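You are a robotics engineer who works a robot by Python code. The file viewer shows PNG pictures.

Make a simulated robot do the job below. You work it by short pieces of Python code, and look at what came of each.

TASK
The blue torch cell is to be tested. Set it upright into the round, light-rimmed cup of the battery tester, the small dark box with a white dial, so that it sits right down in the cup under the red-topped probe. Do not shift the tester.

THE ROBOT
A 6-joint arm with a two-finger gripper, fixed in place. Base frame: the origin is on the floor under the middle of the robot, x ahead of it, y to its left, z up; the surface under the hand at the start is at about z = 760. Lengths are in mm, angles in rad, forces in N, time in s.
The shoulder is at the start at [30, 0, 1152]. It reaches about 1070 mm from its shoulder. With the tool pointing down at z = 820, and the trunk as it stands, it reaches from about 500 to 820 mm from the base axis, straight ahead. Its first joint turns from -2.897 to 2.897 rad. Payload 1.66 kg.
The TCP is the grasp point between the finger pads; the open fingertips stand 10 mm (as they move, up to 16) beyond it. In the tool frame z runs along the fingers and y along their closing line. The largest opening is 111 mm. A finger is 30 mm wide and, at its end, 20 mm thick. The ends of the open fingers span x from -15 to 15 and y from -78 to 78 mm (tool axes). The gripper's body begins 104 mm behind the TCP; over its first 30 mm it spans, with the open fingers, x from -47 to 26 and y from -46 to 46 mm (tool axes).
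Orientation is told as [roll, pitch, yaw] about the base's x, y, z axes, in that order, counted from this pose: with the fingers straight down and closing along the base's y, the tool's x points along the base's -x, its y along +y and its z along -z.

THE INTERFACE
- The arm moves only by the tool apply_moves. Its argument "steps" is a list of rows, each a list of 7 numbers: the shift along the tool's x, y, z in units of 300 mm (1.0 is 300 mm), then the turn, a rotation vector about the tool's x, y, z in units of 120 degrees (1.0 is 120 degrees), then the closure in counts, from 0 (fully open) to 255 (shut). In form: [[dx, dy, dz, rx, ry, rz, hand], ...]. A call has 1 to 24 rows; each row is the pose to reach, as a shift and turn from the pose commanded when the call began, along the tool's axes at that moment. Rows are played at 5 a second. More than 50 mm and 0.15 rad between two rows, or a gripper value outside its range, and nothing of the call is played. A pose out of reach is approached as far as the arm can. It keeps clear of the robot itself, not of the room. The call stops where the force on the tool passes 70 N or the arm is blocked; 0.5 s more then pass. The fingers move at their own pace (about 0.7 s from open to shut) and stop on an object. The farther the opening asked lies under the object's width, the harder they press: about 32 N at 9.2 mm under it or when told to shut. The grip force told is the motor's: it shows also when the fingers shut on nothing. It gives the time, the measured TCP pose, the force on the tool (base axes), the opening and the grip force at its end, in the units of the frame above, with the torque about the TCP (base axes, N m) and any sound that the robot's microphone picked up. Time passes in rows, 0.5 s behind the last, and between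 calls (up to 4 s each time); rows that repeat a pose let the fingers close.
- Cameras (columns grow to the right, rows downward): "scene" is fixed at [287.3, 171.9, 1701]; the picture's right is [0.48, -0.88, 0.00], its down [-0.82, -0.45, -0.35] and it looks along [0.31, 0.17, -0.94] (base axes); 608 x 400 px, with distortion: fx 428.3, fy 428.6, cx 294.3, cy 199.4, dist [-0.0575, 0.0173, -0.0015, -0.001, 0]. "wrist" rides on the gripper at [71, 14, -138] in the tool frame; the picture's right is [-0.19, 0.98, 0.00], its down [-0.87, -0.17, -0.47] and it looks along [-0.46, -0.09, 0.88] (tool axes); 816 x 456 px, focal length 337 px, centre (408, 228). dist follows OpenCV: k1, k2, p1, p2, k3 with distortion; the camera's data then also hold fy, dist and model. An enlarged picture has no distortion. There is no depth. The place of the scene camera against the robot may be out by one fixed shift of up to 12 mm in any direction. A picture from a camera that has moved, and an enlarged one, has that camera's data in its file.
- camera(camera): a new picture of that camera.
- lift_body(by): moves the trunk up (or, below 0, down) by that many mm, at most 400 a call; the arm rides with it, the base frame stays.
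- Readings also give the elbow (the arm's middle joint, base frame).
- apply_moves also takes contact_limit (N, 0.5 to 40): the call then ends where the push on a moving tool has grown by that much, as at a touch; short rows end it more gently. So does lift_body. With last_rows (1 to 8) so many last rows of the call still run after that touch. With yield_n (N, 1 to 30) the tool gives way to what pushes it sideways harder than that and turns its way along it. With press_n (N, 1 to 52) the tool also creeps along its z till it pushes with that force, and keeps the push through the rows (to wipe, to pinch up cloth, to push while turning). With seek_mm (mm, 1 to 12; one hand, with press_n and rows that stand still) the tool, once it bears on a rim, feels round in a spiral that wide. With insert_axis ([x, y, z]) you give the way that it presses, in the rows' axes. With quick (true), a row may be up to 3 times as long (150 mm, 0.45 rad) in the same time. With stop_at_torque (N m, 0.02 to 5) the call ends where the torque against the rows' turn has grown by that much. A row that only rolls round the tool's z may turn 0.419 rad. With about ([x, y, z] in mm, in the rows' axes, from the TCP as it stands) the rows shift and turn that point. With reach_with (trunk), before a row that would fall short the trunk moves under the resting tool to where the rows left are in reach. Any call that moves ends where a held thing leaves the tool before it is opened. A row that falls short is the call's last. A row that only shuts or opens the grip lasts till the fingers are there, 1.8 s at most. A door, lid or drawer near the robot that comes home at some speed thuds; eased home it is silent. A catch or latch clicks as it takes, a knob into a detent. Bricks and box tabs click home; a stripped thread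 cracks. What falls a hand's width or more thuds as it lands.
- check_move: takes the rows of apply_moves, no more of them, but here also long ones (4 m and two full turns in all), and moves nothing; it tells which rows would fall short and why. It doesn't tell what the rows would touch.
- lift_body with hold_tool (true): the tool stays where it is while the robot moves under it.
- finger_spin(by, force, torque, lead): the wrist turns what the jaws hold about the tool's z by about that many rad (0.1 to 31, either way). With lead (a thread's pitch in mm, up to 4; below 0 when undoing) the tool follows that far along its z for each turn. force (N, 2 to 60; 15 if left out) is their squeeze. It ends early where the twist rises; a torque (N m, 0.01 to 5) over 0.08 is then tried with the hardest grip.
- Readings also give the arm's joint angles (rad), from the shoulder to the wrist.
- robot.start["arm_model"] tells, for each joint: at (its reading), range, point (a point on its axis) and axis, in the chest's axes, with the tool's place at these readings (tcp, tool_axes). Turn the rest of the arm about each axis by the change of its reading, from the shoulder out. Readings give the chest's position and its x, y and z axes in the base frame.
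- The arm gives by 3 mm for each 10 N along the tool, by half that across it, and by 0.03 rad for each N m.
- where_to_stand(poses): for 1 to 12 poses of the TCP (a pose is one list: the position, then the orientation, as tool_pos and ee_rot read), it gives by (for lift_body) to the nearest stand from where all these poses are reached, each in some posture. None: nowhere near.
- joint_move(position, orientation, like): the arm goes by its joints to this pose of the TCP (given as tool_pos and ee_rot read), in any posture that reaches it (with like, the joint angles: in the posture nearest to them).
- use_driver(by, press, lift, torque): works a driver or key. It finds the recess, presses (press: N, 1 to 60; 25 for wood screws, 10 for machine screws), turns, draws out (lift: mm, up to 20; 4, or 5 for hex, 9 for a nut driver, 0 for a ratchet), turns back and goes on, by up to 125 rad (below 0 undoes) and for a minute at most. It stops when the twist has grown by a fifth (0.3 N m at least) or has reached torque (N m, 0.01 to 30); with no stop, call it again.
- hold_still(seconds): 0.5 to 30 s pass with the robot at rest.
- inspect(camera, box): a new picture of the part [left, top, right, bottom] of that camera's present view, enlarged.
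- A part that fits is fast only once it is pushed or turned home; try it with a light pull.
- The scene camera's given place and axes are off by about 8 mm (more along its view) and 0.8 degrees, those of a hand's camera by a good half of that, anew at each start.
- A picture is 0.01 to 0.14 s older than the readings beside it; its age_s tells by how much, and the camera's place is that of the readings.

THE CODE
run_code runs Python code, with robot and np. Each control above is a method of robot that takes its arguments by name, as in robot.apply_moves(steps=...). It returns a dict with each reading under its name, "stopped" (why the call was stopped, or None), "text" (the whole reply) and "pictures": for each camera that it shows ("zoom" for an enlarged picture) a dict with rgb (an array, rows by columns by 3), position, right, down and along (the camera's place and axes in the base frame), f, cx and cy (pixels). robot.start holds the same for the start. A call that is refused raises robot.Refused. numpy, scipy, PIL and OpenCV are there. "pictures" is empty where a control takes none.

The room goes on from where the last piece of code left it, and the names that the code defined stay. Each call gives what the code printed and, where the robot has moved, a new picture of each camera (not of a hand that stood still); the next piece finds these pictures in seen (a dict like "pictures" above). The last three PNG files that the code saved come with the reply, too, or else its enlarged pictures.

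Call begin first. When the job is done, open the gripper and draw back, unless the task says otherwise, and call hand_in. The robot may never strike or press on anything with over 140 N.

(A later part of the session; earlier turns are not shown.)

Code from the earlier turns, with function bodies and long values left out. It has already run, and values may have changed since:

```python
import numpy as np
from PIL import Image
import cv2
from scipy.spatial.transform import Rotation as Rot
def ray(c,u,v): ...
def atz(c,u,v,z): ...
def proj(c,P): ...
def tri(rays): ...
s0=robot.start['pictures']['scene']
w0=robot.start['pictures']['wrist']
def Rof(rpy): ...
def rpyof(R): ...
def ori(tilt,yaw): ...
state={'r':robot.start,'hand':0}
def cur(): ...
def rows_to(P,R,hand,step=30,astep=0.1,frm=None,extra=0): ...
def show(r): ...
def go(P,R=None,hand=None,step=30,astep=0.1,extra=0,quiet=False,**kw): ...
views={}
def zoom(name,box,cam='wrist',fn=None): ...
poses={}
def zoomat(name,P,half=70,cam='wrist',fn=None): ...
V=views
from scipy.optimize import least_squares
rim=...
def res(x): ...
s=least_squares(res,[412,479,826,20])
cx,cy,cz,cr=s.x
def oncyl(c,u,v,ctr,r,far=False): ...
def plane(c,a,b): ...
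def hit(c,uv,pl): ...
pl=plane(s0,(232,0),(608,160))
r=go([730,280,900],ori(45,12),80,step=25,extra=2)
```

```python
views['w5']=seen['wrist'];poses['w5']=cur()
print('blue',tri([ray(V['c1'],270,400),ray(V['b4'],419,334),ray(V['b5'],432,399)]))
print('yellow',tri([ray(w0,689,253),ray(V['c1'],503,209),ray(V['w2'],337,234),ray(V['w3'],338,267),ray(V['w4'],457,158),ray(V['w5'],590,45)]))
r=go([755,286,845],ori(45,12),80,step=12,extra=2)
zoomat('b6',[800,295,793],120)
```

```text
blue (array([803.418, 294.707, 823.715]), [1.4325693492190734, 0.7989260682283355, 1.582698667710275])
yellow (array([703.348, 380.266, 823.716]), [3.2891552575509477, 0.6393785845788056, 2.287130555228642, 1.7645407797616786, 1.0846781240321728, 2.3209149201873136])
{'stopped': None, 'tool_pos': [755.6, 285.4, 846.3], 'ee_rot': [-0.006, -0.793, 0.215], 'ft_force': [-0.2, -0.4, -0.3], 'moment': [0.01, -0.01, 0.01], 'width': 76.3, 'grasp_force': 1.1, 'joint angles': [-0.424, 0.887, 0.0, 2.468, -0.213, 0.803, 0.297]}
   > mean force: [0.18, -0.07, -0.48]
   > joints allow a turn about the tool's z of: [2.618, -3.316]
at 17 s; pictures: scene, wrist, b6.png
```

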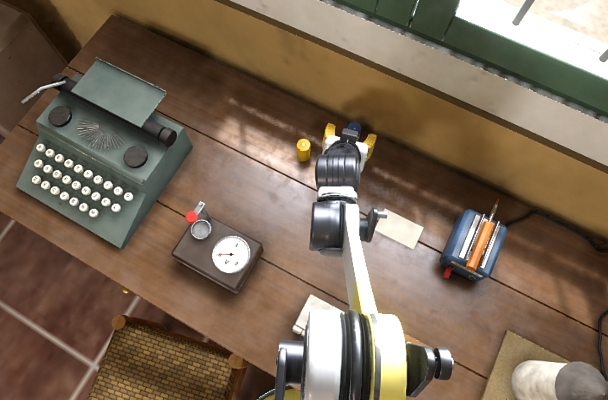

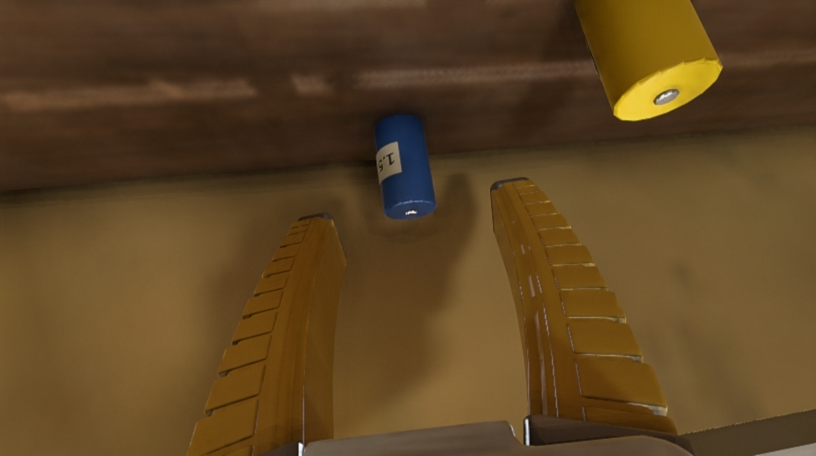

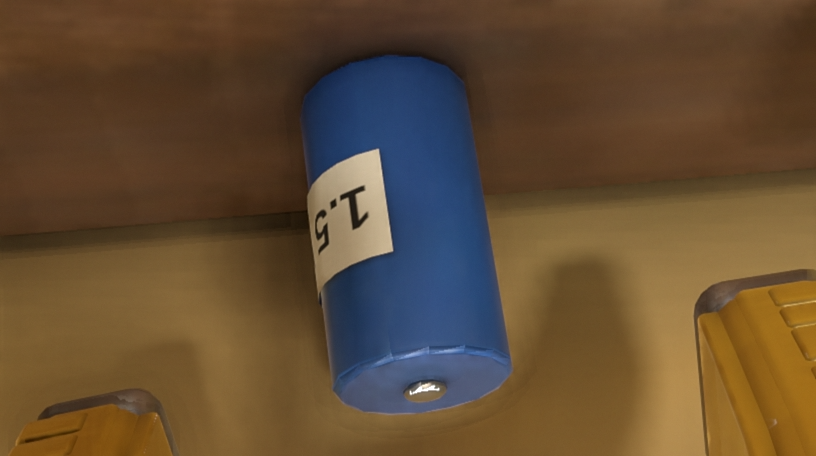

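```python
views['w6']=seen['wrist'];poses['w6']=cur();views['w0']=w0;poses['w0']=(np.array(robot.start['tool_pos']),Rof(robot.start['ee_rot']))
obs={'blue':[('c1',270,400),('b4',419,334),('b5',432,399),('b6',425,391)],
'yellow':[('w0',689,253),('c1',503,209),('w2',337,234),('w3',338,267),('w4',457,158),('w5',590,45),('w6',666,97)],
'dial':[('t1',94,88),('w2',264.5,86.5),('w3',253.5,145)],
'cup':[('t1',399,140),('t2',405,295),('t3',419,303)],
'red':[('t1',465,297),('p2',437,298),('p3b',416,349)],
'post':[('t1',444,414),('p2',423,363)],
'pin':[('p2',413,141),('p3',431,366)]}
def corr(c,pose,x):
    R=pose[1]; dR=R@Rot.from_rotvec(x[3:6]).as_matrix()@R.T
    o=dict(c); o['position']=c['position']+R@x[:3]
    for k in('right','down','along'): o[k]=dR@c[k]
    return o
names=list(obs)
X0=np.concatenate([np.zeros(6)]+[tri([ray(V[k],u,v) for k,u,v in obs[n]])[0] for n in names])
def resb(x):
    out=list(x[:3]/3.0)+list(x[3:6]/0.006)
    for i,n in enumerate(names):
        P=x[6+3*i:9+3*i]
        for k,u,v in obs[n]:
            c=corr(V[k],poses[k],x); e=(proj(c,P)-[u,v])/c['f']
            D=np.linalg.norm(P-c['position'])
            out+=list(e/np.hypot(0.002,0.5/D))
    return np.array(out)
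sb=least_squares(resb,X0,x_scale=np.r_[1,1,1,.003,.003,.003,np.ones(len(X0)-6)])
print(sb.x[:3],np.degrees(sb.x[3:6]),np.sqrt(np.mean(sb.fun**2)))
cov=np.linalg.inv(sb.jac.T@sb.jac);sd=np.sqrt(np.diag(cov));print(sd[:3],np.degrees(sd[3:6]))
for i,n in enumerate(names):print(n,sb.x[6+3*i:9+3*i],X0[6+3*i:9+3*i],sd[6+3*i:9+3*i])
cal=sb.x[:6].copy()
c=corr(V['b6'],poses['b6'],cal);B=sb.x[6:9]
for p in [(303,105),(468,85),(333,385),(511,362)]:
    o,d=ray(c,*p); n=np.cross(d,[0,0,1]);n/=np.linalg.norm(n);print('radius',(B-o)@n)
print('base',oncyl(c,390,55,B[:2],17),'top edge',oncyl(c,425,348,B[:2],17))
# finger symmetry
for nm,pts in (('w6',[(331,214),(492,186)]),('w0',[(287,226),(542,180)])):
  for cc in (V[nm],corr(V[nm],poses[nm],cal)):
    P,R=poses[nm]
    out=[]
    for p in pts:
        o,d=ray(cc,*p);o=R.T@(o-P);d=R.T@d;out.append(o+d*(12-o[2])/d[2])
    print(nm,out)
```

```text
[ 4.81   2.301 -2.325] [ 0.061  0.065 -0.154] 0.941894798392092
[1.507 2.844 1.542] [0.124 0.128 0.114]
blue [801.623 295.924 820.961] [803.733 294.496 823.676] [3.539 2.963 1.818]
yellow [698.23  382.191 822.309] [703.155 380.286 823.877] [1.645 3.033 1.478]
dial [393.33  395.196 816.387] [397.996 394.369 818.692] [1.706 2.976 1.572]
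cup [407.411 480.538 824.525] [412.323 479.06  826.792] [1.796 2.858 1.512]
red [407.748 480.613 915.996] [412.242 478.83  918.029] [1.51  2.866 1.55 ]
post [440.806 481.352 912.803] [444.628 479.368 915.166] [1.687 2.889 1.669]
pin [406.141 480.657 898.128] [411.584 479.081 900.04 ] [3.943 2.92  1.913]
radius -16.91189987029911
radius 16.736327457572738
radius -17.319472241453656
radius 16.276365160146028
base [784.629 295.468 759.487] top edge [784.7   294.305 819.023]
w6 [array([  6.631, -37.962,  12.   ]), array([ 6.382, 42.108, 12.   ])]
w6 [array([ 10.495, -36.434,  12.   ]), array([10.497, 44.837, 12.   ])]
w0 [array([  6.434, -60.341,  12.   ]), array([ 6.395, 66.116, 12.   ])]
w0 [array([ 10.187, -59.189,  12.   ]), array([10.553, 69.181, 12.   ])]
at 17 s; pictures: none, as the robot has not moved
```

```python
def resb2(x):
    out=list(resb(x))
    for nm,pts in (('w6',[(331,214),(492,186)]),('w0',[(287,226),(542,180)])):
        cc=corr(V[nm],poses[nm],x);P,R=poses[nm];q=[]
        for p in pts:
            o,d=ray(cc,*p);o=R.T@(o-P);d=R.T@d;q.append(o+d*(12-o[2])/d[2])
        out.append((q[0][1]+q[1][1])/2/0.7)
    return np.array(out)
sb=least_squares(resb2,X0,x_scale=np.r_[1,1,1,.003,.003,.003,np.ones(len(X0)-6)])
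print(sb.x[:3],np.degrees(sb.x[3:6]),np.sqrt(np.mean(sb.fun**2)))
PT={n:sb.x[6+3*i:9+3*i] for i,n in enumerate(names)};print(PT)
cal=sb.x[:6].copy()
B=PT['blue']
Rg=ori(45,12)
r=go([B[0]-22,B[1]-4.7,815],Rg,80,step=8,extra=1,contact_limit=6)
zoomat('b7',[800,295,793],140)
```

```text
[ 4.931 -2.069 -2.459] [ 0.077  0.035 -0.123] 0.954606180505965
{'blue': array([802.093, 291.439, 821.282]), 'yellow': array([698.862, 377.619, 822.563]), 'dial': array([394.136, 390.672, 816.194]), 'cup': array([408.302, 476.157, 824.364]), 'red': array([408.525, 476.204, 916.041]), 'post': array([441.687, 476.95 , 912.776]), 'pin': array([406.491, 476.202, 898.253])}
{'stopped': None, 'tool_pos': [780.4, 287.1, 814.8], 'ee_rot': [0.004, -0.78, 0.209], 'ft_force': [-0.3, -0.6, -0.4], 'moment': [0.0, 0.01, -0.01], 'width': 76.3, 'grasp_force': 0.9, 'joint angles': [-0.407, 0.99, 0.0, 2.461, -0.188, 0.808, 0.274]}
   > joints allow a turn about the tool's z of: [2.618, -3.142]
at 19 s; pictures: scene, wrist, b7.png
```

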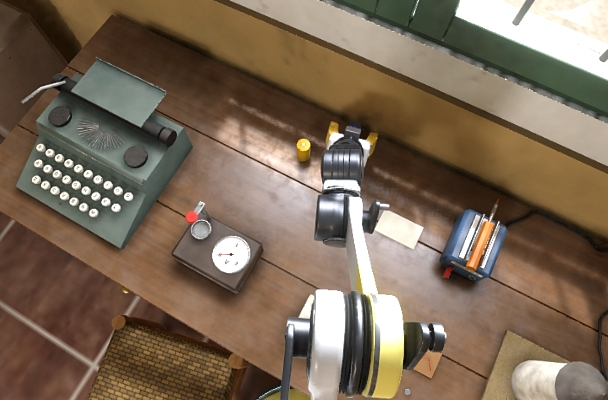

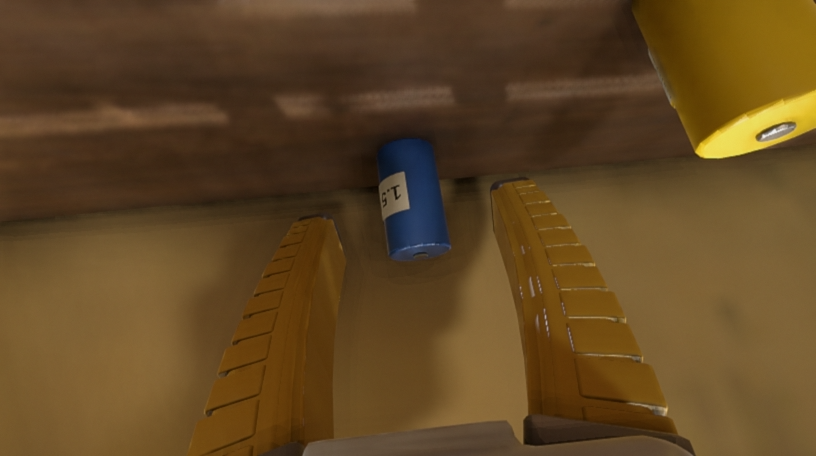

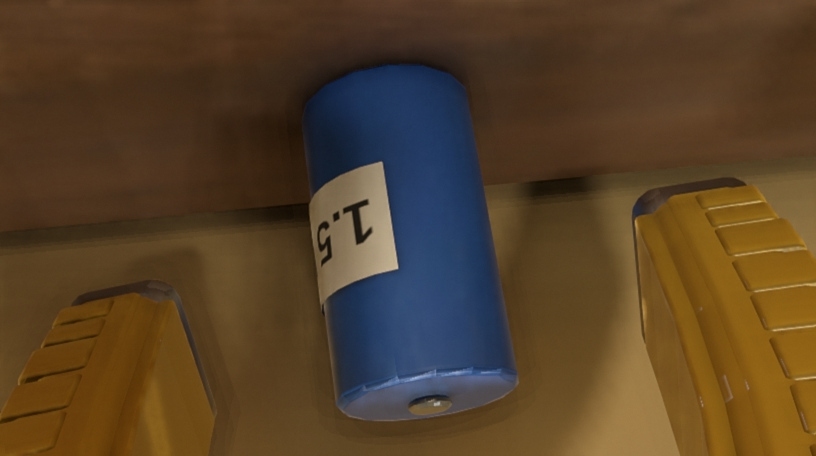

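```python
c=corr(V['b7'],poses['b7'],cal);print(proj(c,B),'seen 430,405', atz(c,430,405,B[2]))
r=go([B[0]+0.5,B[1],800],Rg,80,step=6,extra=2,contact_limit=5)
z=zoomat('b8',[802,291,793],150)
c=corr(z,poses['b8'],cal);P,R=cur();print(R.T@(B-P),proj(c,B))
```

```text
[426.055 394.254] seen 430,405 [811.356 293.222 821.282]
{'stopped': None, 'tool_pos': [802.7, 292.3, 799.7], 'ee_rot': [-0.001, -0.786, 0.207], 'ft_force': [-0.3, 0.7, -0.3], 'moment': [0.01, -0.01, 0.01], 'width': 76.3, 'grasp_force': 0.7, 'joint angles': [-0.403, 1.059, 0.0, 2.431, -0.195, 0.805, 0.276]}
   > mean force: [-0.18, -0.35, 0.41]
   > joints allow a turn about the tool's z of: [2.618, -3.142]
[-14.725  -0.733 -15.797] [451.48  404.118]
at 21 s; pictures: scene, wrist, b8.png
```

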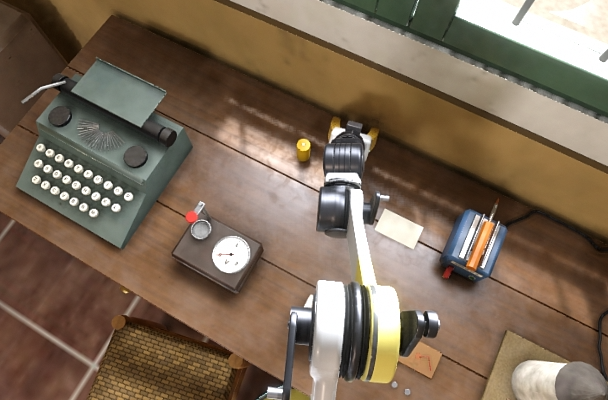

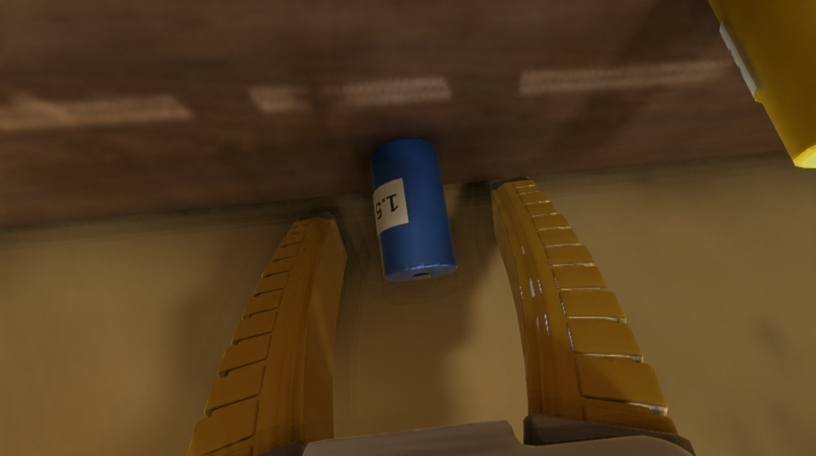

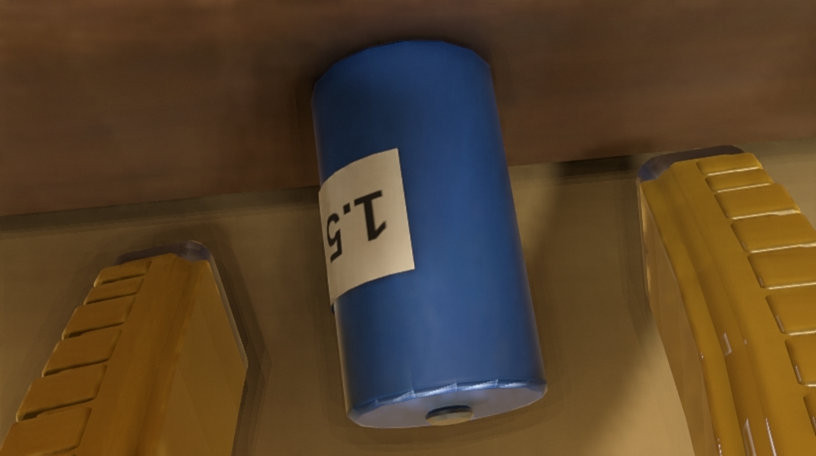

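```python
def cylfit(items,x0):
    def f(x):
        out=[]
        for k,pts in items:
            c=corr(V[k],poses[k],cal)
            for p in pts:
                o,d=ray(c,*p); n=np.cross(d,[0,0,1]);n/=np.linalg.norm(n);out.append(abs((np.r_[x[:2],0]-o)@n)-x[2])
        return out
    s=least_squares(f,x0);return s.x,np.round(s.fun,2)
it=[('b4',[(339,140),(465,130),(352,325),(483,312)]),('b5',[(296,95),(479,72),(331,390),(528,372)]),('b6',[(303,105),(468,85),(333,385),(511,362)]),('b7',[(304,112),(469,92),(337,400),(518,378)]),('b8',[(313,100),(492,70),(349,412),(547,388)])]
x,e=cylfit(it,[802,291,17]);print(x,e)
for k,b,t in (('b5',(385,31),(430,338)),('b6',(390,55),(425,348)),('b7',(392,64),(428,371)),('b8',(405,41),(447,384))):
    c=corr(V[k],poses[k],cal);print(oncyl(c,*b,x[:2],x[2]),oncyl(c,*t,x[:2],x[2]))
```

```text
[797.589 290.957  16.333] [-0.08  0.44  0.18 -0.16 -0.93  0.71 -0.59  0.36  0.24 -0.07  0.66 -0.53
 -0.45  0.5  -0.22  0.16  0.74 -0.62  0.46 -0.79]
[781.265 290.406 764.518] [781.27  290.277 822.843]
[781.263 290.486 762.622] [781.337 289.336 820.788]
[781.257 291.117 764.481] [781.335 289.358 822.407]
[781.312 289.611 764.251] [781.45  288.444 821.696]
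at 21 s; pictures: none, as the robot has not moved
```

```python
r=robot.apply_moves(steps=[[0,0,0,0,0,0,h] for h in (120,150,165,175,185,195,210,210,210)]);state['r']=r;state['hand']=210;show(r)
z=zoomat('b9',[802,291,793],150)
```

```text
{'stopped': None, 'tool_pos': [802.8, 292.2, 799.6], 'ee_rot': [-0.003, -0.786, 0.209], 'ft_force': [-0.4, 0.0, -0.3], 'moment': [-0.02, 0.01, -0.02], 'width': 24.8, 'grasp_force': 13.0, 'joint angles': [-0.403, 1.059, 0.0, 2.431, -0.195, 0.805, 0.276]}
   > mean force: [0.02, 0.03, -0.04]
   > joints allow a turn about the tool's z of: [2.618, -3.142]
at 23 s; pictures: scene, wrist, b9.png
```

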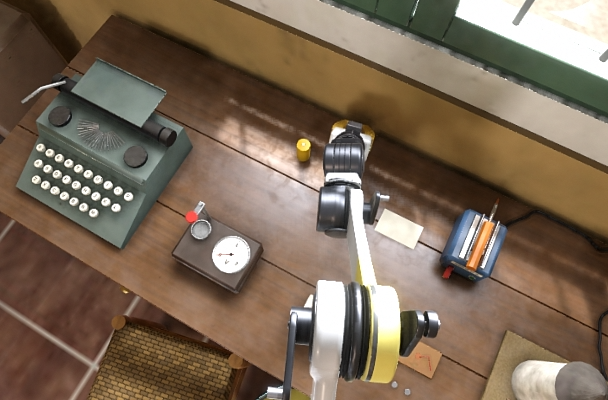

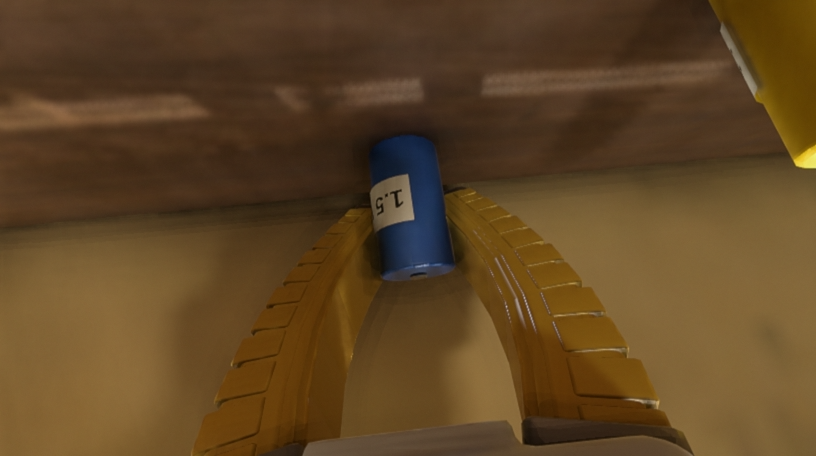

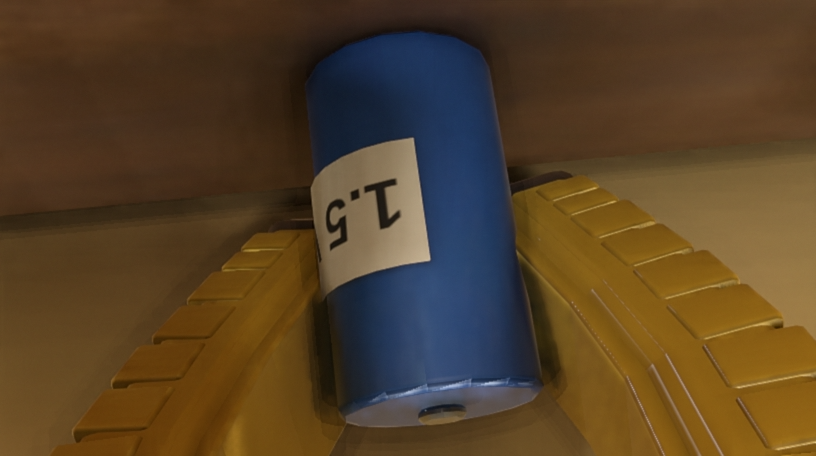

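```python
r=robot.apply_moves(steps=[[0,0,0,0,0,0,h] for h in (218,218,218)]);state['r']=r;state['hand']=218;show(r)
z=zoomat('b10',[802,291,793],150)
Pg,Rg_=cur()
r=go(Pg+[0,0,25],Rg,218,step=6,extra=3)
r=robot.inspect(camera='wrist',box=[265,130,565,298]);views['h1']=r['pictures']['zoom'];poses['h1']=cur();Image.fromarray(views['h1']['rgb']).save('h1.png')
print({k:(V[k]['f'],V[k]['cx'],V[k]['cy']) for k in ('b8','b9','b10','h1')})
```

```text
{'stopped': None, 'tool_pos': [802.8, 292.2, 799.6], 'ee_rot': [-0.003, -0.786, 0.209], 'ft_force': [0.7, 0.6, -0.1], 'moment': [-0.02, 0.01, 0.02], 'width': 24.8, 'grasp_force': 24.2, 'joint angles': [-0.403, 1.059, 0.0, 2.431, -0.195, 0.805, 0.276]}
   > mean force: [0.21, 0.14, 0.01]
   > joints allow a turn about the tool's z of: [2.618, -3.142]
{'stopped': None, 'tool_pos': [804.0, 292.2, 825.0], 'ee_rot': [-0.003, -0.786, 0.209], 'ft_force': [0.1, 0.4, -0.8], 'moment': [0.01, 0.01, 0.02], 'width': 24.1, 'grasp_force': 18.2, 'joint angles': [-0.403, 1.009, 0.0, 2.391, -0.197, 0.805, 0.276]}
   > mean force: [-0.18, 0.15, -1.2]
   > joints allow a turn about the tool's z of: [2.618, -3.142]
{'b8': (916.4, 413.4, 283.8), 'b9': (916.4, 413.4, 283.8), 'b10': (916.4, 413.4, 283.8), 'h1': (914.5, 389.0, 266.0)}
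at 26 s; pictures: scene, wrist, b10.png, h1.png
```

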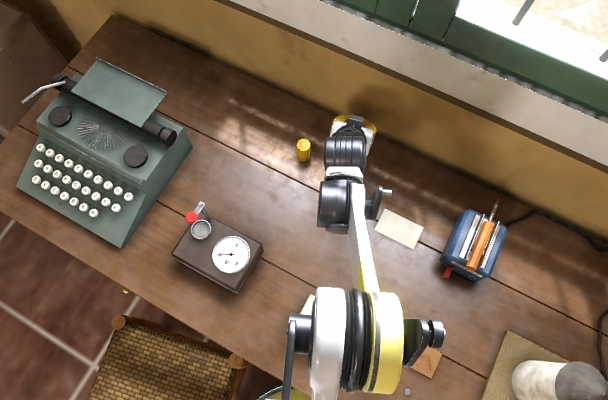

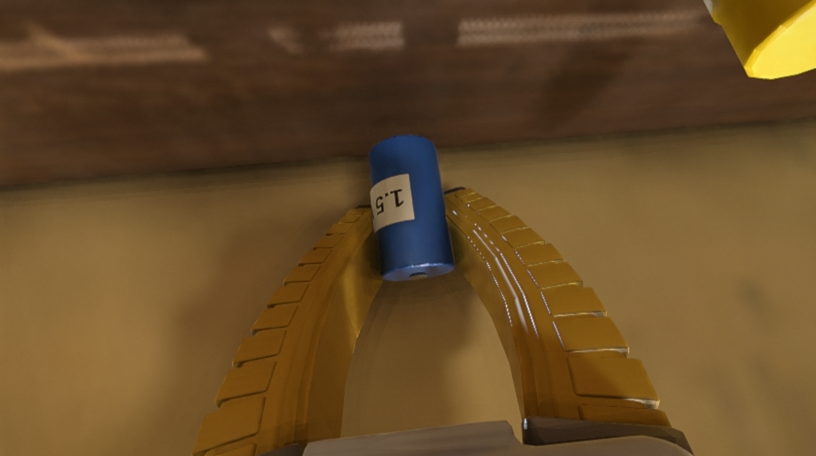

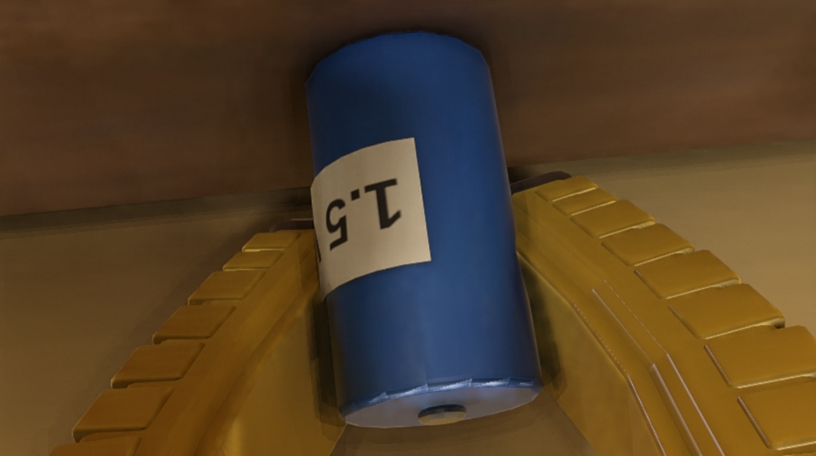

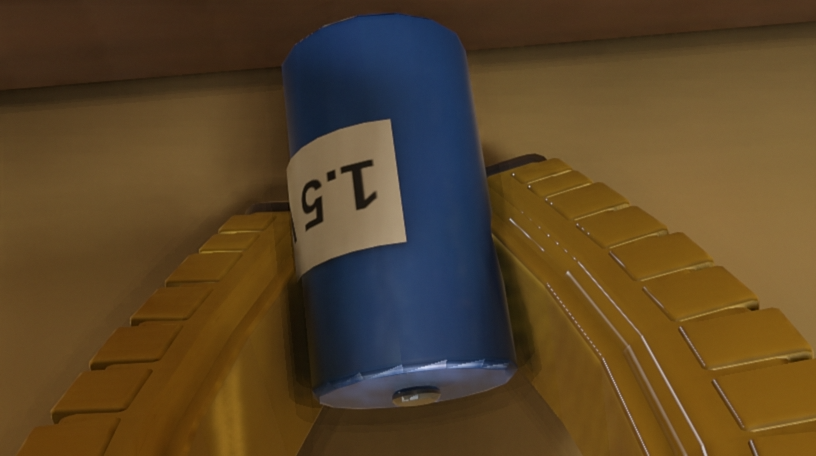

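```python
r=go([780,288,900],Rg,step=15)
r=go([680,290,960],Rg,step=20)
Rp=ori(45,8)
print(robot.check_move(steps=rows_to([440,340,960],Rp,218,step=20))['text'])
r=go([440,340,960],Rp,step=20,extra=2)
def handzoom(name):
    r=robot.inspect(camera='wrist',box=[265,130,565,298]);views[name]=r['pictures']['zoom'];poses[name]=cur();Image.fromarray(views[name]['rgb']).save(name+'.png')
handzoom('h2')
zoomat('sc1',cur()[0],45,cam='scene');
```

```text
{'stopped': 'stopped in row 6: the held thing left the tool; the commanded pose is now the measured one', 'tool_pos': [781.6, 286.5, 892.2], 'ee_rot': [-0.003, -0.786, 0.209], 'ft_force': [-0.4, 0.6, 0.7], 'moment': [0.01, 0.01, 0.01], 'width': 17.9, 'grasp_force': 2.3, 'joint angles': [-0.41, 0.84, 0.0, 2.327, -0.202, 0.806, 0.286]}
   > joints allow a turn about the tool's z of: [2.618, -3.316]
   > stopped in row 6: the held thing left the tool; the commanded pose is now the measured one
{'stopped': None, 'tool_pos': [680.8, 291.5, 958.8], 'ee_rot': [-0.003, -0.786, 0.209], 'ft_force': [0.7, 0.0, -1.2], 'moment': [0.02, -0.02, 0.01], 'width': 17.9, 'grasp_force': 2.0, 'joint angles': [-0.49, 0.539, 0.0, 2.339, -0.276, 0.826, 0.393]}
   > joints allow a turn about the tool's z of: [2.618, -3.316]
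every row is in reach
{'stopped': None, 'tool_pos': [438.4, 338.2, 962.7], 'ee_rot': [0.003, -0.78, 0.134], 'ft_force': [-0.1, -0.1, -0.6], 'moment': [0.02, -0.01, -0.03], 'width': 17.9, 'grasp_force': 2.2, 'joint angles': [-0.93, 0.239, 0.0, 2.513, -0.614, 1.052, 0.963]}
   > mean force: [-0.96, 0.02, -0.34]
   > joints allow a turn about the tool's z of: [1.92, -3.84]
at 33 s; pictures: scene, wrist, h2.png, sc1.png
```

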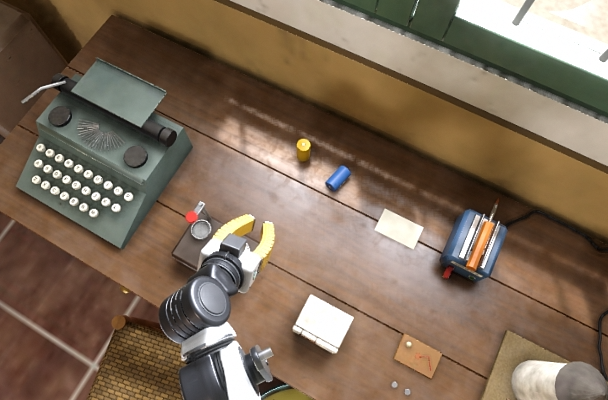

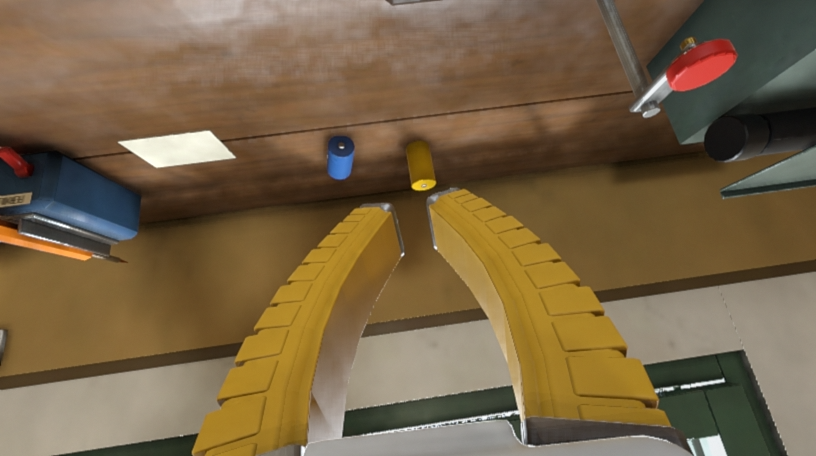

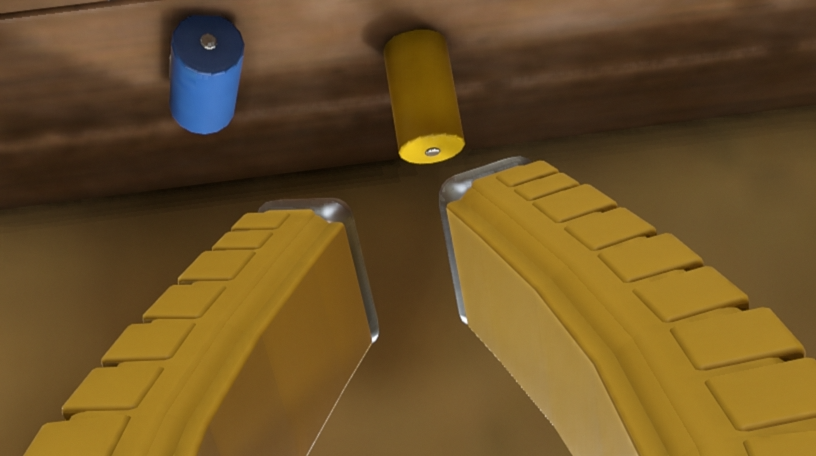

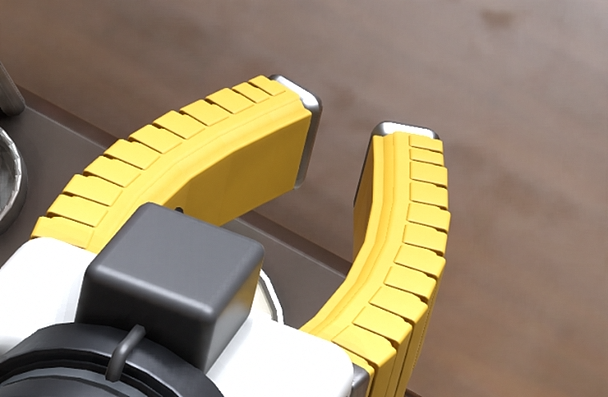

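```python
class Stop(Exception): pass
_go=go
def go(*a,**k):
    ok=k.pop('allow',False)
    r=_go(*a,**k)
    if r['stopped'] and not ok: raise Stop(r['stopped'])
    return r
def grip(hs):
    r=robot.apply_moves(steps=[[0,0,0,0,0,0,h] for h in hs]);state['r']=r;state['hand']=hs[-1];show(r);return r
def toolray(k,u,v,cl=None):
    c=corr(V[k],poses[k],cal if cl is None else cl);P,R=poses[k];o,d=ray(c,u,v);return R.T@(o-P),R.T@d
def atx(k,u,v,x,cl=None):
    o,d=toolray(k,u,v,cl);return o+d*(x-o[0])/d[0]
for cl in (cal,np.zeros(6)):
    print('near',[atx('h2',*p,14,cl) for p in [(343,223),(448,205),(295,277),(535,291),(210,420),(600,380)]])
    print('far',[atx('h2',*p,-14,cl) for p in [(373,341),(466,322),(308,455),(555,425)]])
grip([179,179,179])
handzoom('h3')
zoomat('sc2',cur()[0],45,cam='scene')
zoomat('sc3',[690,300,776],50,cam='scene');
```

```text
near [array([14.   , -7.784, -6.496]), array([14.   ,  9.659, -6.583]), array([ 14.   , -14.369, -22.635]), array([ 14.   ,  19.422, -37.967]), array([ 14.   , -21.657, -55.286]), array([ 14.   ,  23.637, -59.161])]
far [array([-14.   ,  -8.479,   0.718]), array([-14.   ,   9.042,   2.084]), array([-14.   , -18.416, -29.368]), array([-14.   ,  20.233, -31.092])]
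near [array([ 14.   ,  -4.095, -14.922]), array([ 14.   ,  11.951, -15.099]), array([ 14.   , -10.182, -29.717]), array([ 14.   ,  20.887, -43.966]), array([ 14.   , -16.947, -59.708]), array([ 14.   ,  24.736, -63.45 ])]
far [array([-14.   ,  -5.287,  -4.744]), array([-14.   ,  11.268,  -3.534]), array([-14.   , -14.726, -33.109]), array([-14.   ,  21.794, -34.883])]
{'stopped': None, 'tool_pos': [438.3, 338.2, 962.8], 'ee_rot': [0.005, -0.78, 0.134], 'ft_force': [0.3, 0.8, 0.1], 'moment': [0.02, -0.05, 0.02], 'width': 33.1, 'grasp_force': 1.8, 'joint angles': [-0.93, 0.239, 0.0, 2.512, -0.613, 1.052, 0.962]}
   > mean force: [-0.17, 0.14, 0.01]
   > joints allow a turn about the tool's z of: [1.92, -3.84]
at 34 s; pictures: scene, wrist, h3.png, sc2.png, sc3.png
```

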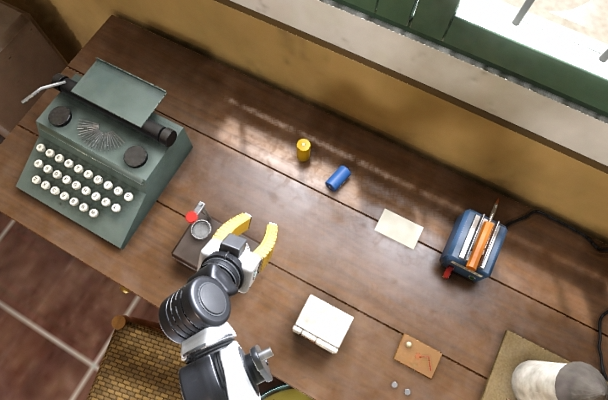

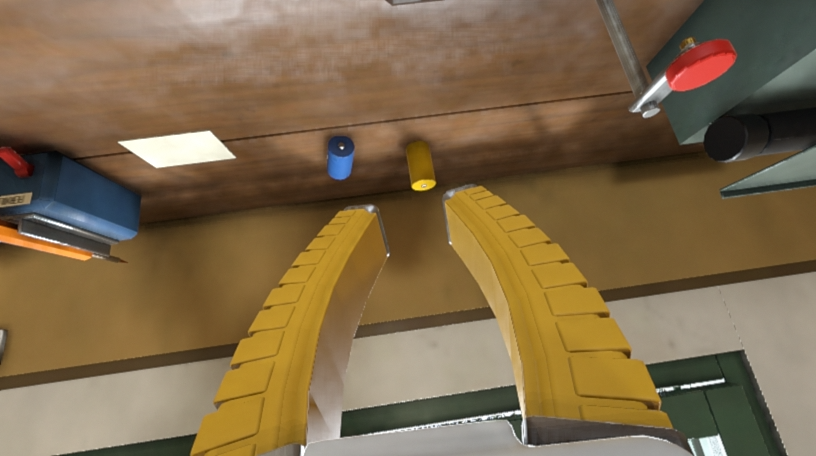

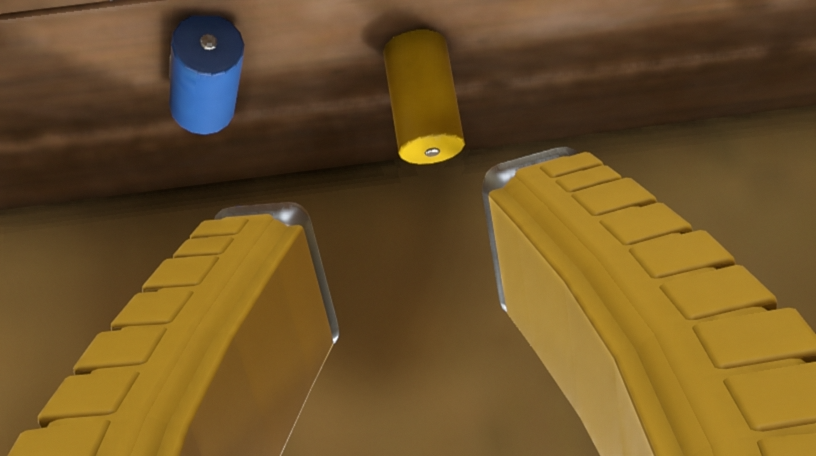

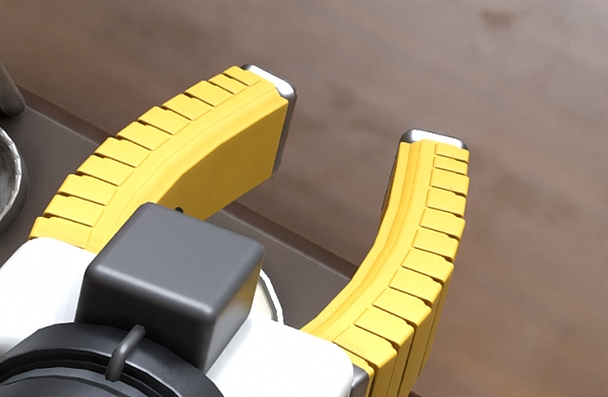

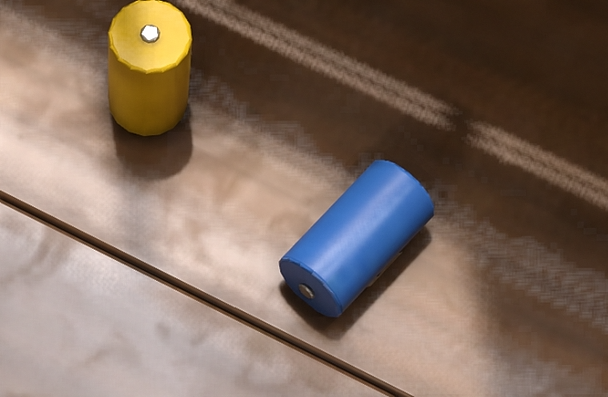

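```python
Y=PT['yellow'].copy()
NOTE=atz(s0,399,228,760);print(NOTE)
def calview(n):
    views['w'+n]=robot.camera(camera='wrist')['pictures']['wrist'];poses['w'+n]=cur()
    zoomat('y'+n,Y,70);zoomat('n'+n,NOTE,110);zoomat('f'+n,cur()[0],40,cam='scene')
    return np.hstack([cv2.resize(V['w'+n]['rgb'],(612,342)),cv2.resize(V['y'+n]['rgb'],(612,342)),cv2.resize(V['f'+n]['rgb'],(524,342))])
ims=[]
go([620,290,930],ori(0,0),step=20,astep=0.08,extra=3);ims.append(calview('A'))
go([640,300,930],ori(0,90),step=20,astep=0.1,extra=3);ims.append(calview('B'))
go([690,290,930],ori(0,166),step=20,astep=0.1,extra=3);ims.append(calview('C'))
Image.fromarray(np.vstack(ims)).save('m.png')
```

```text
[651.37  97.93 760.  ]
{'stopped': None, 'tool_pos': [621.0, 291.9, 929.1], 'ee_rot': [-0.001, -0.003, 0.004], 'ft_force': [0.5, -0.8, 0.2], 'moment': [0.0, 0.0, 0.03], 'width': 33.1, 'grasp_force': 2.3, 'joint angles': [-0.459, 0.73, 0.0, 2.039, -0.003, 1.569, 0.454]}
   > mean force: [-0.11, -0.09, -0.13]
   > joints allow a turn about the tool's z of: [2.443, -3.316]
{'stopped': None, 'tool_pos': [639.8, 299.8, 930.1], 'ee_rot': [0.004, 0.0, 1.569], 'ft_force': [1.0, 0.4, 0.1], 'moment': [0.0, 0.0, 0.01], 'width': 33.1, 'grasp_force': 1.9, 'joint angles': [-0.456, 0.785, 0.0, 1.986, 0.002, 1.574, -1.112]}
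   > mean force: [-0.04, 0.01, -0.01]
   > joints allow a turn about the tool's z of: [4.014, -1.745]
{'stopped': None, 'tool_pos': [690.4, 288.7, 931.9], 'ee_rot': [0.002, 0.001, 2.894], 'ft_force': [-0.2, -0.2, 0.2], 'moment': [-0.01, -0.04, -0.01], 'width': 33.1, 'grasp_force': 1.9, 'joint angles': [-0.414, 0.897, 0.0, 1.887, -0.002, 1.573, -2.482]}
   > mean force: [0.31, -0.01, -0.04]
   > joints allow a turn about the tool's z of: [5.411, -0.524]
at 44 s; pictures: scene, wrist, nC.png, fC.png, m.png
```

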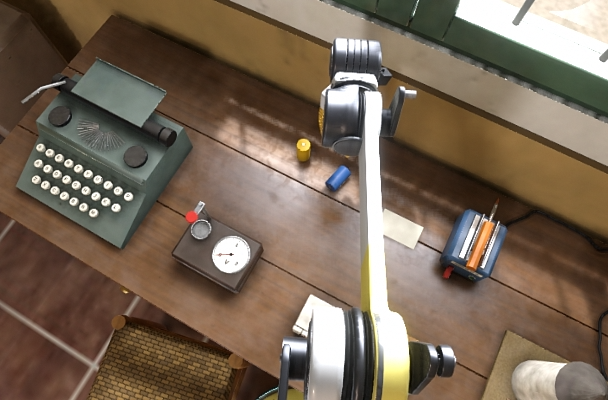

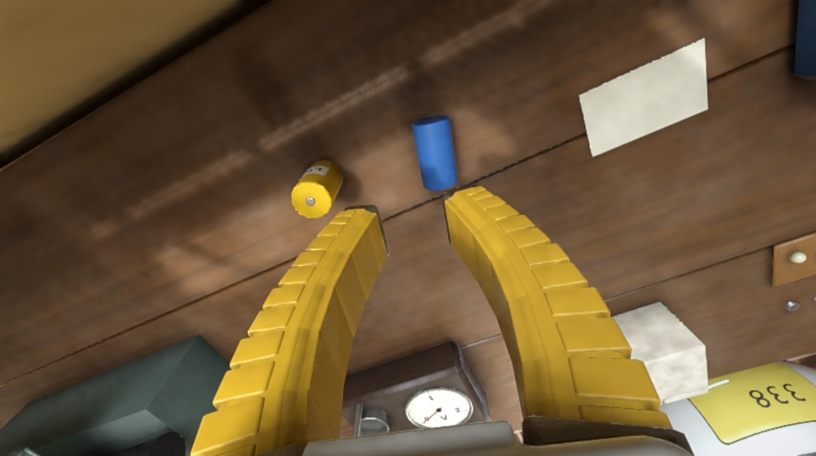

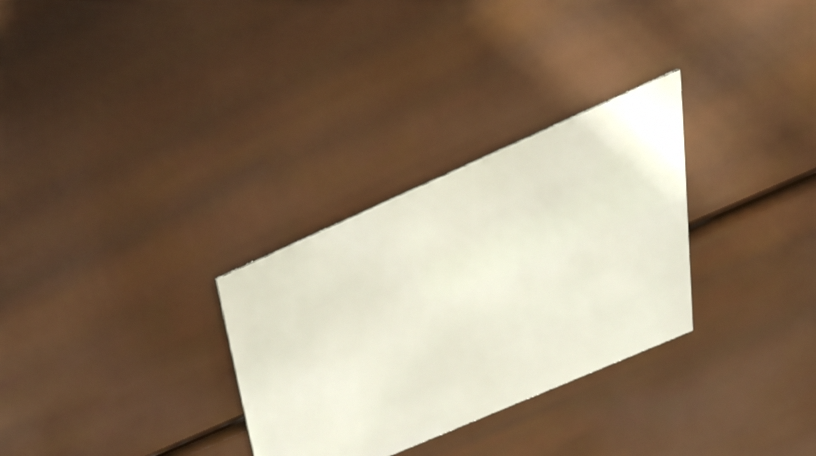

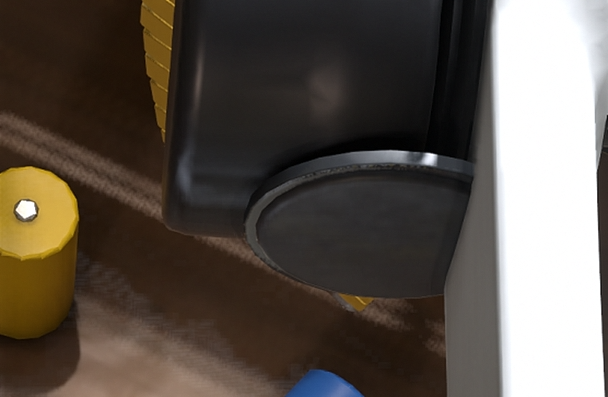

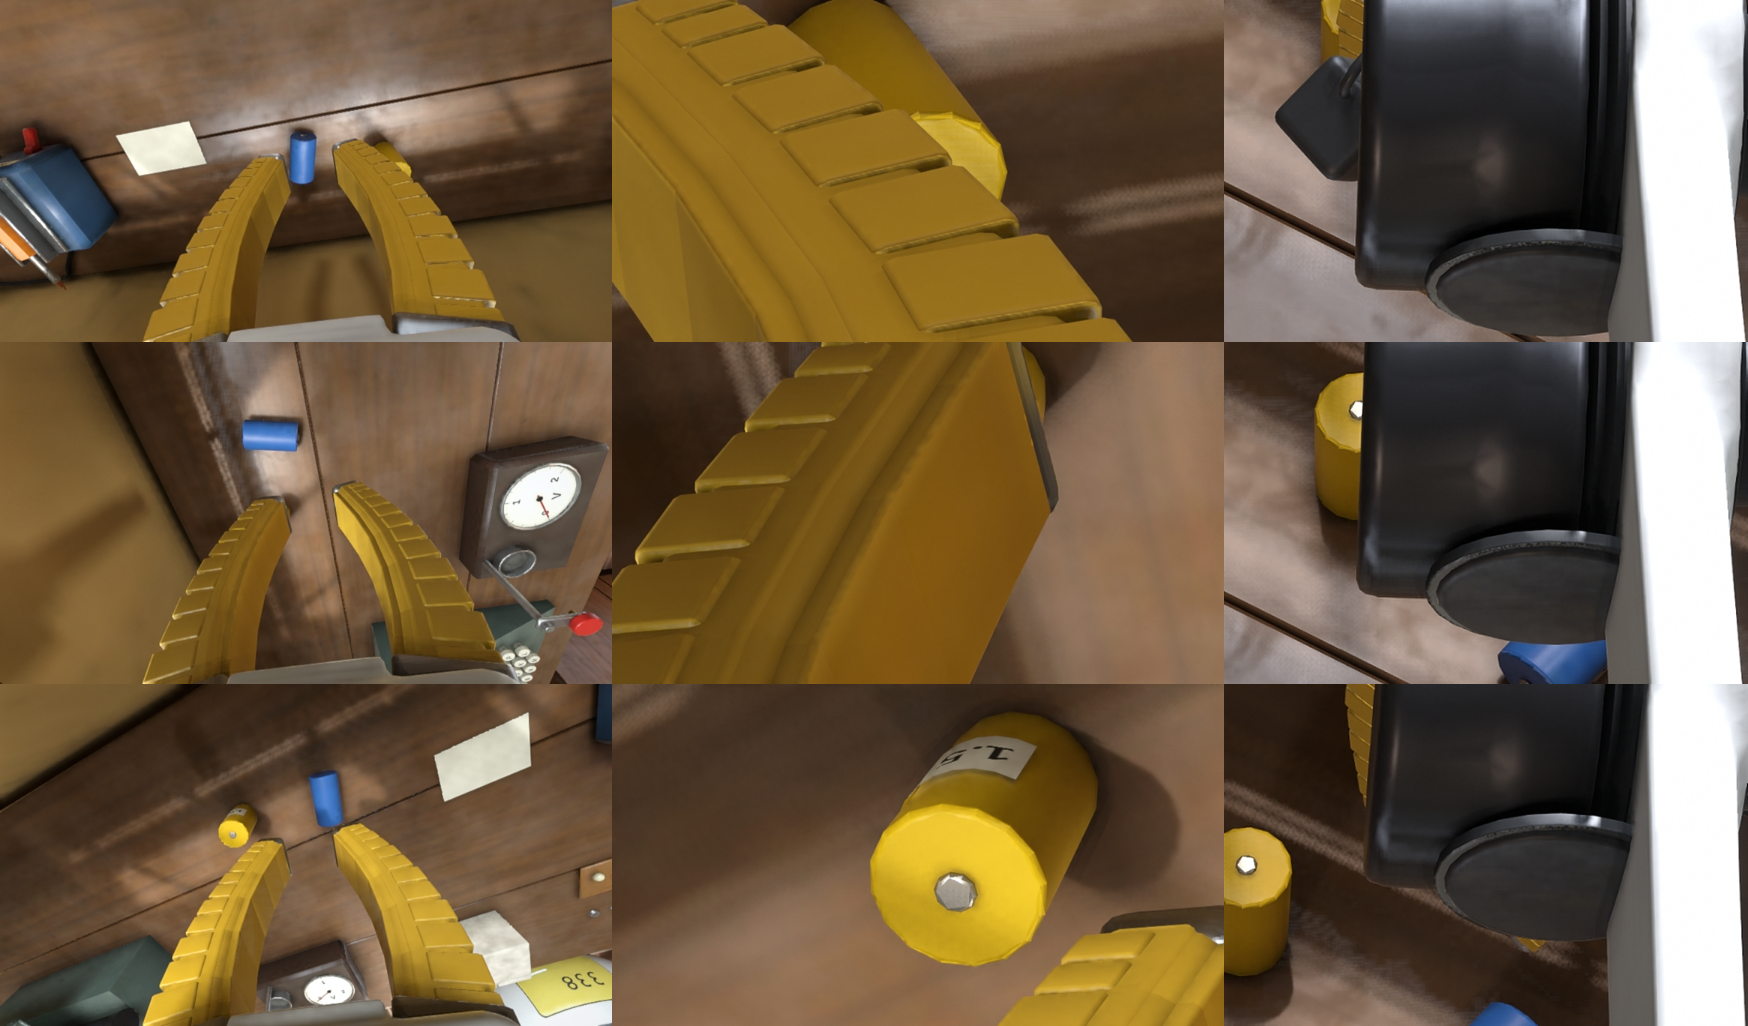

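```python
Rt=ori(-45,166)
print(robot.check_move(steps=rows_to([650,300,880],Rt,179,step=15,astep=0.08))['text'])
go([650,300,880],Rt,step=15,astep=0.08,extra=3);im=calview('D')
zoomat('cD',[700,290,776],70)
Image.fromarray(im).save('m.png')
def quad(k,seed):
    im=V[k]['rgb'].astype(float); g=im[...,2]
    u,v=int(seed[0]),int(seed[1]); ref=g[v-1:v+2,u-1:u+2].mean()
    m=((g>ref*0.78)&(im[...,1]>im[v,u,1]*0.8)).astype(np.uint8)
    n,l=cv2.connectedComponents(m); m=(l==l[v,u]).astype(np.uint8)
    cn=max(cv2.findContours(m,cv2.RETR_EXTERNAL,cv2.CHAIN_APPROX_NONE)[0],key=len)
    ap=cv2.approxPolyN(cv2.convexHull(cn),4).reshape(-1,2) if hasattr(cv2,'approxPolyN') else cv2.approxPolyDP(cn,4,True).reshape(-1,2)
    return ap
for k in ('w0','w1','w2','w3','w4','wA','wC','wD'):
    c=corr(V[k],poses[k],cal);p=proj(c,NOTE)
    try: q=quad(k,p);print(k,p,q.tolist(),[np.round(atz(c,*a,760)[:2]).tolist() for a in q])
    except Exception as e: print(k,p,e)
```

```text
every row is in reach
{'stopped': None, 'tool_pos': [649.4, 302.0, 879.6], 'ee_rot': [-0.01, 0.787, 2.893], 'ft_force': [-0.3, 0.7, -0.9], 'moment': [0.0, -0.01, -0.02], 'width': 33.1, 'grasp_force': 1.9, 'joint angles': [-0.653, 0.745, 0.0, 2.491, -0.661, 1.105, -2.082]}
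   > mean force: [-0.14, 0.16, 0.01]
   > joints allow a turn about the tool's z of: [5.061, -0.873]
w0 [478.334 235.51 ] [[506, 241], [444, 251], [439, 218], [505, 207]] [[670.0, 140.0], [670.0, 41.0], [609.0, 42.0], [609.0, 142.0]]
w1 [193.991 241.277] [[226, 250], [161, 253], [140, 225], [210, 222]] [[673.0, 138.0], [674.0, 37.0], [614.0, 37.0], [614.0, 138.0]]
w2 [120.586 208.561] [[162, 212], [89, 222], [46, 206], [129, 196]] [[679.0, 135.0], [681.0, 31.0], [619.0, 32.0], [619.0, 133.0]]
w3 [113.123 239.715] [[153, 243], [79, 253], [31, 241], [119, 229]] [[682.0, 127.0], [685.0, 24.0], [623.0, 24.0], [619.0, 131.0]]
w4 [205.933 105.376] [[251, 118], [161, 124], [123, 80], [227, 73]] [[674.0, 138.0], [674.0, 36.0], [614.0, 37.0], [613.0, 138.0]]
wA [230.655 207.096] [[275, 217], [185, 234], [154, 181], [252, 161]] [[670.0, 138.0], [672.0, 37.0], [611.0, 36.0], [610.0, 139.0]]
wC [631.935  88.073] [[707, 109], [592, 156], [579, 95], [704, 37]] [[605.0, 40.0], [605.0, 140.0], [665.0, 140.0], [667.0, 40.0]]
wD [666.766 172.559] [[774, 189], [650, 241], [606, 176], [722, 126]] [[608.0, 39.0], [608.0, 139.0], [668.0, 140.0], [669.0, 39.0]]
at 47 s; pictures: scene, wrist, fD.png, cD.png, m.png
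```

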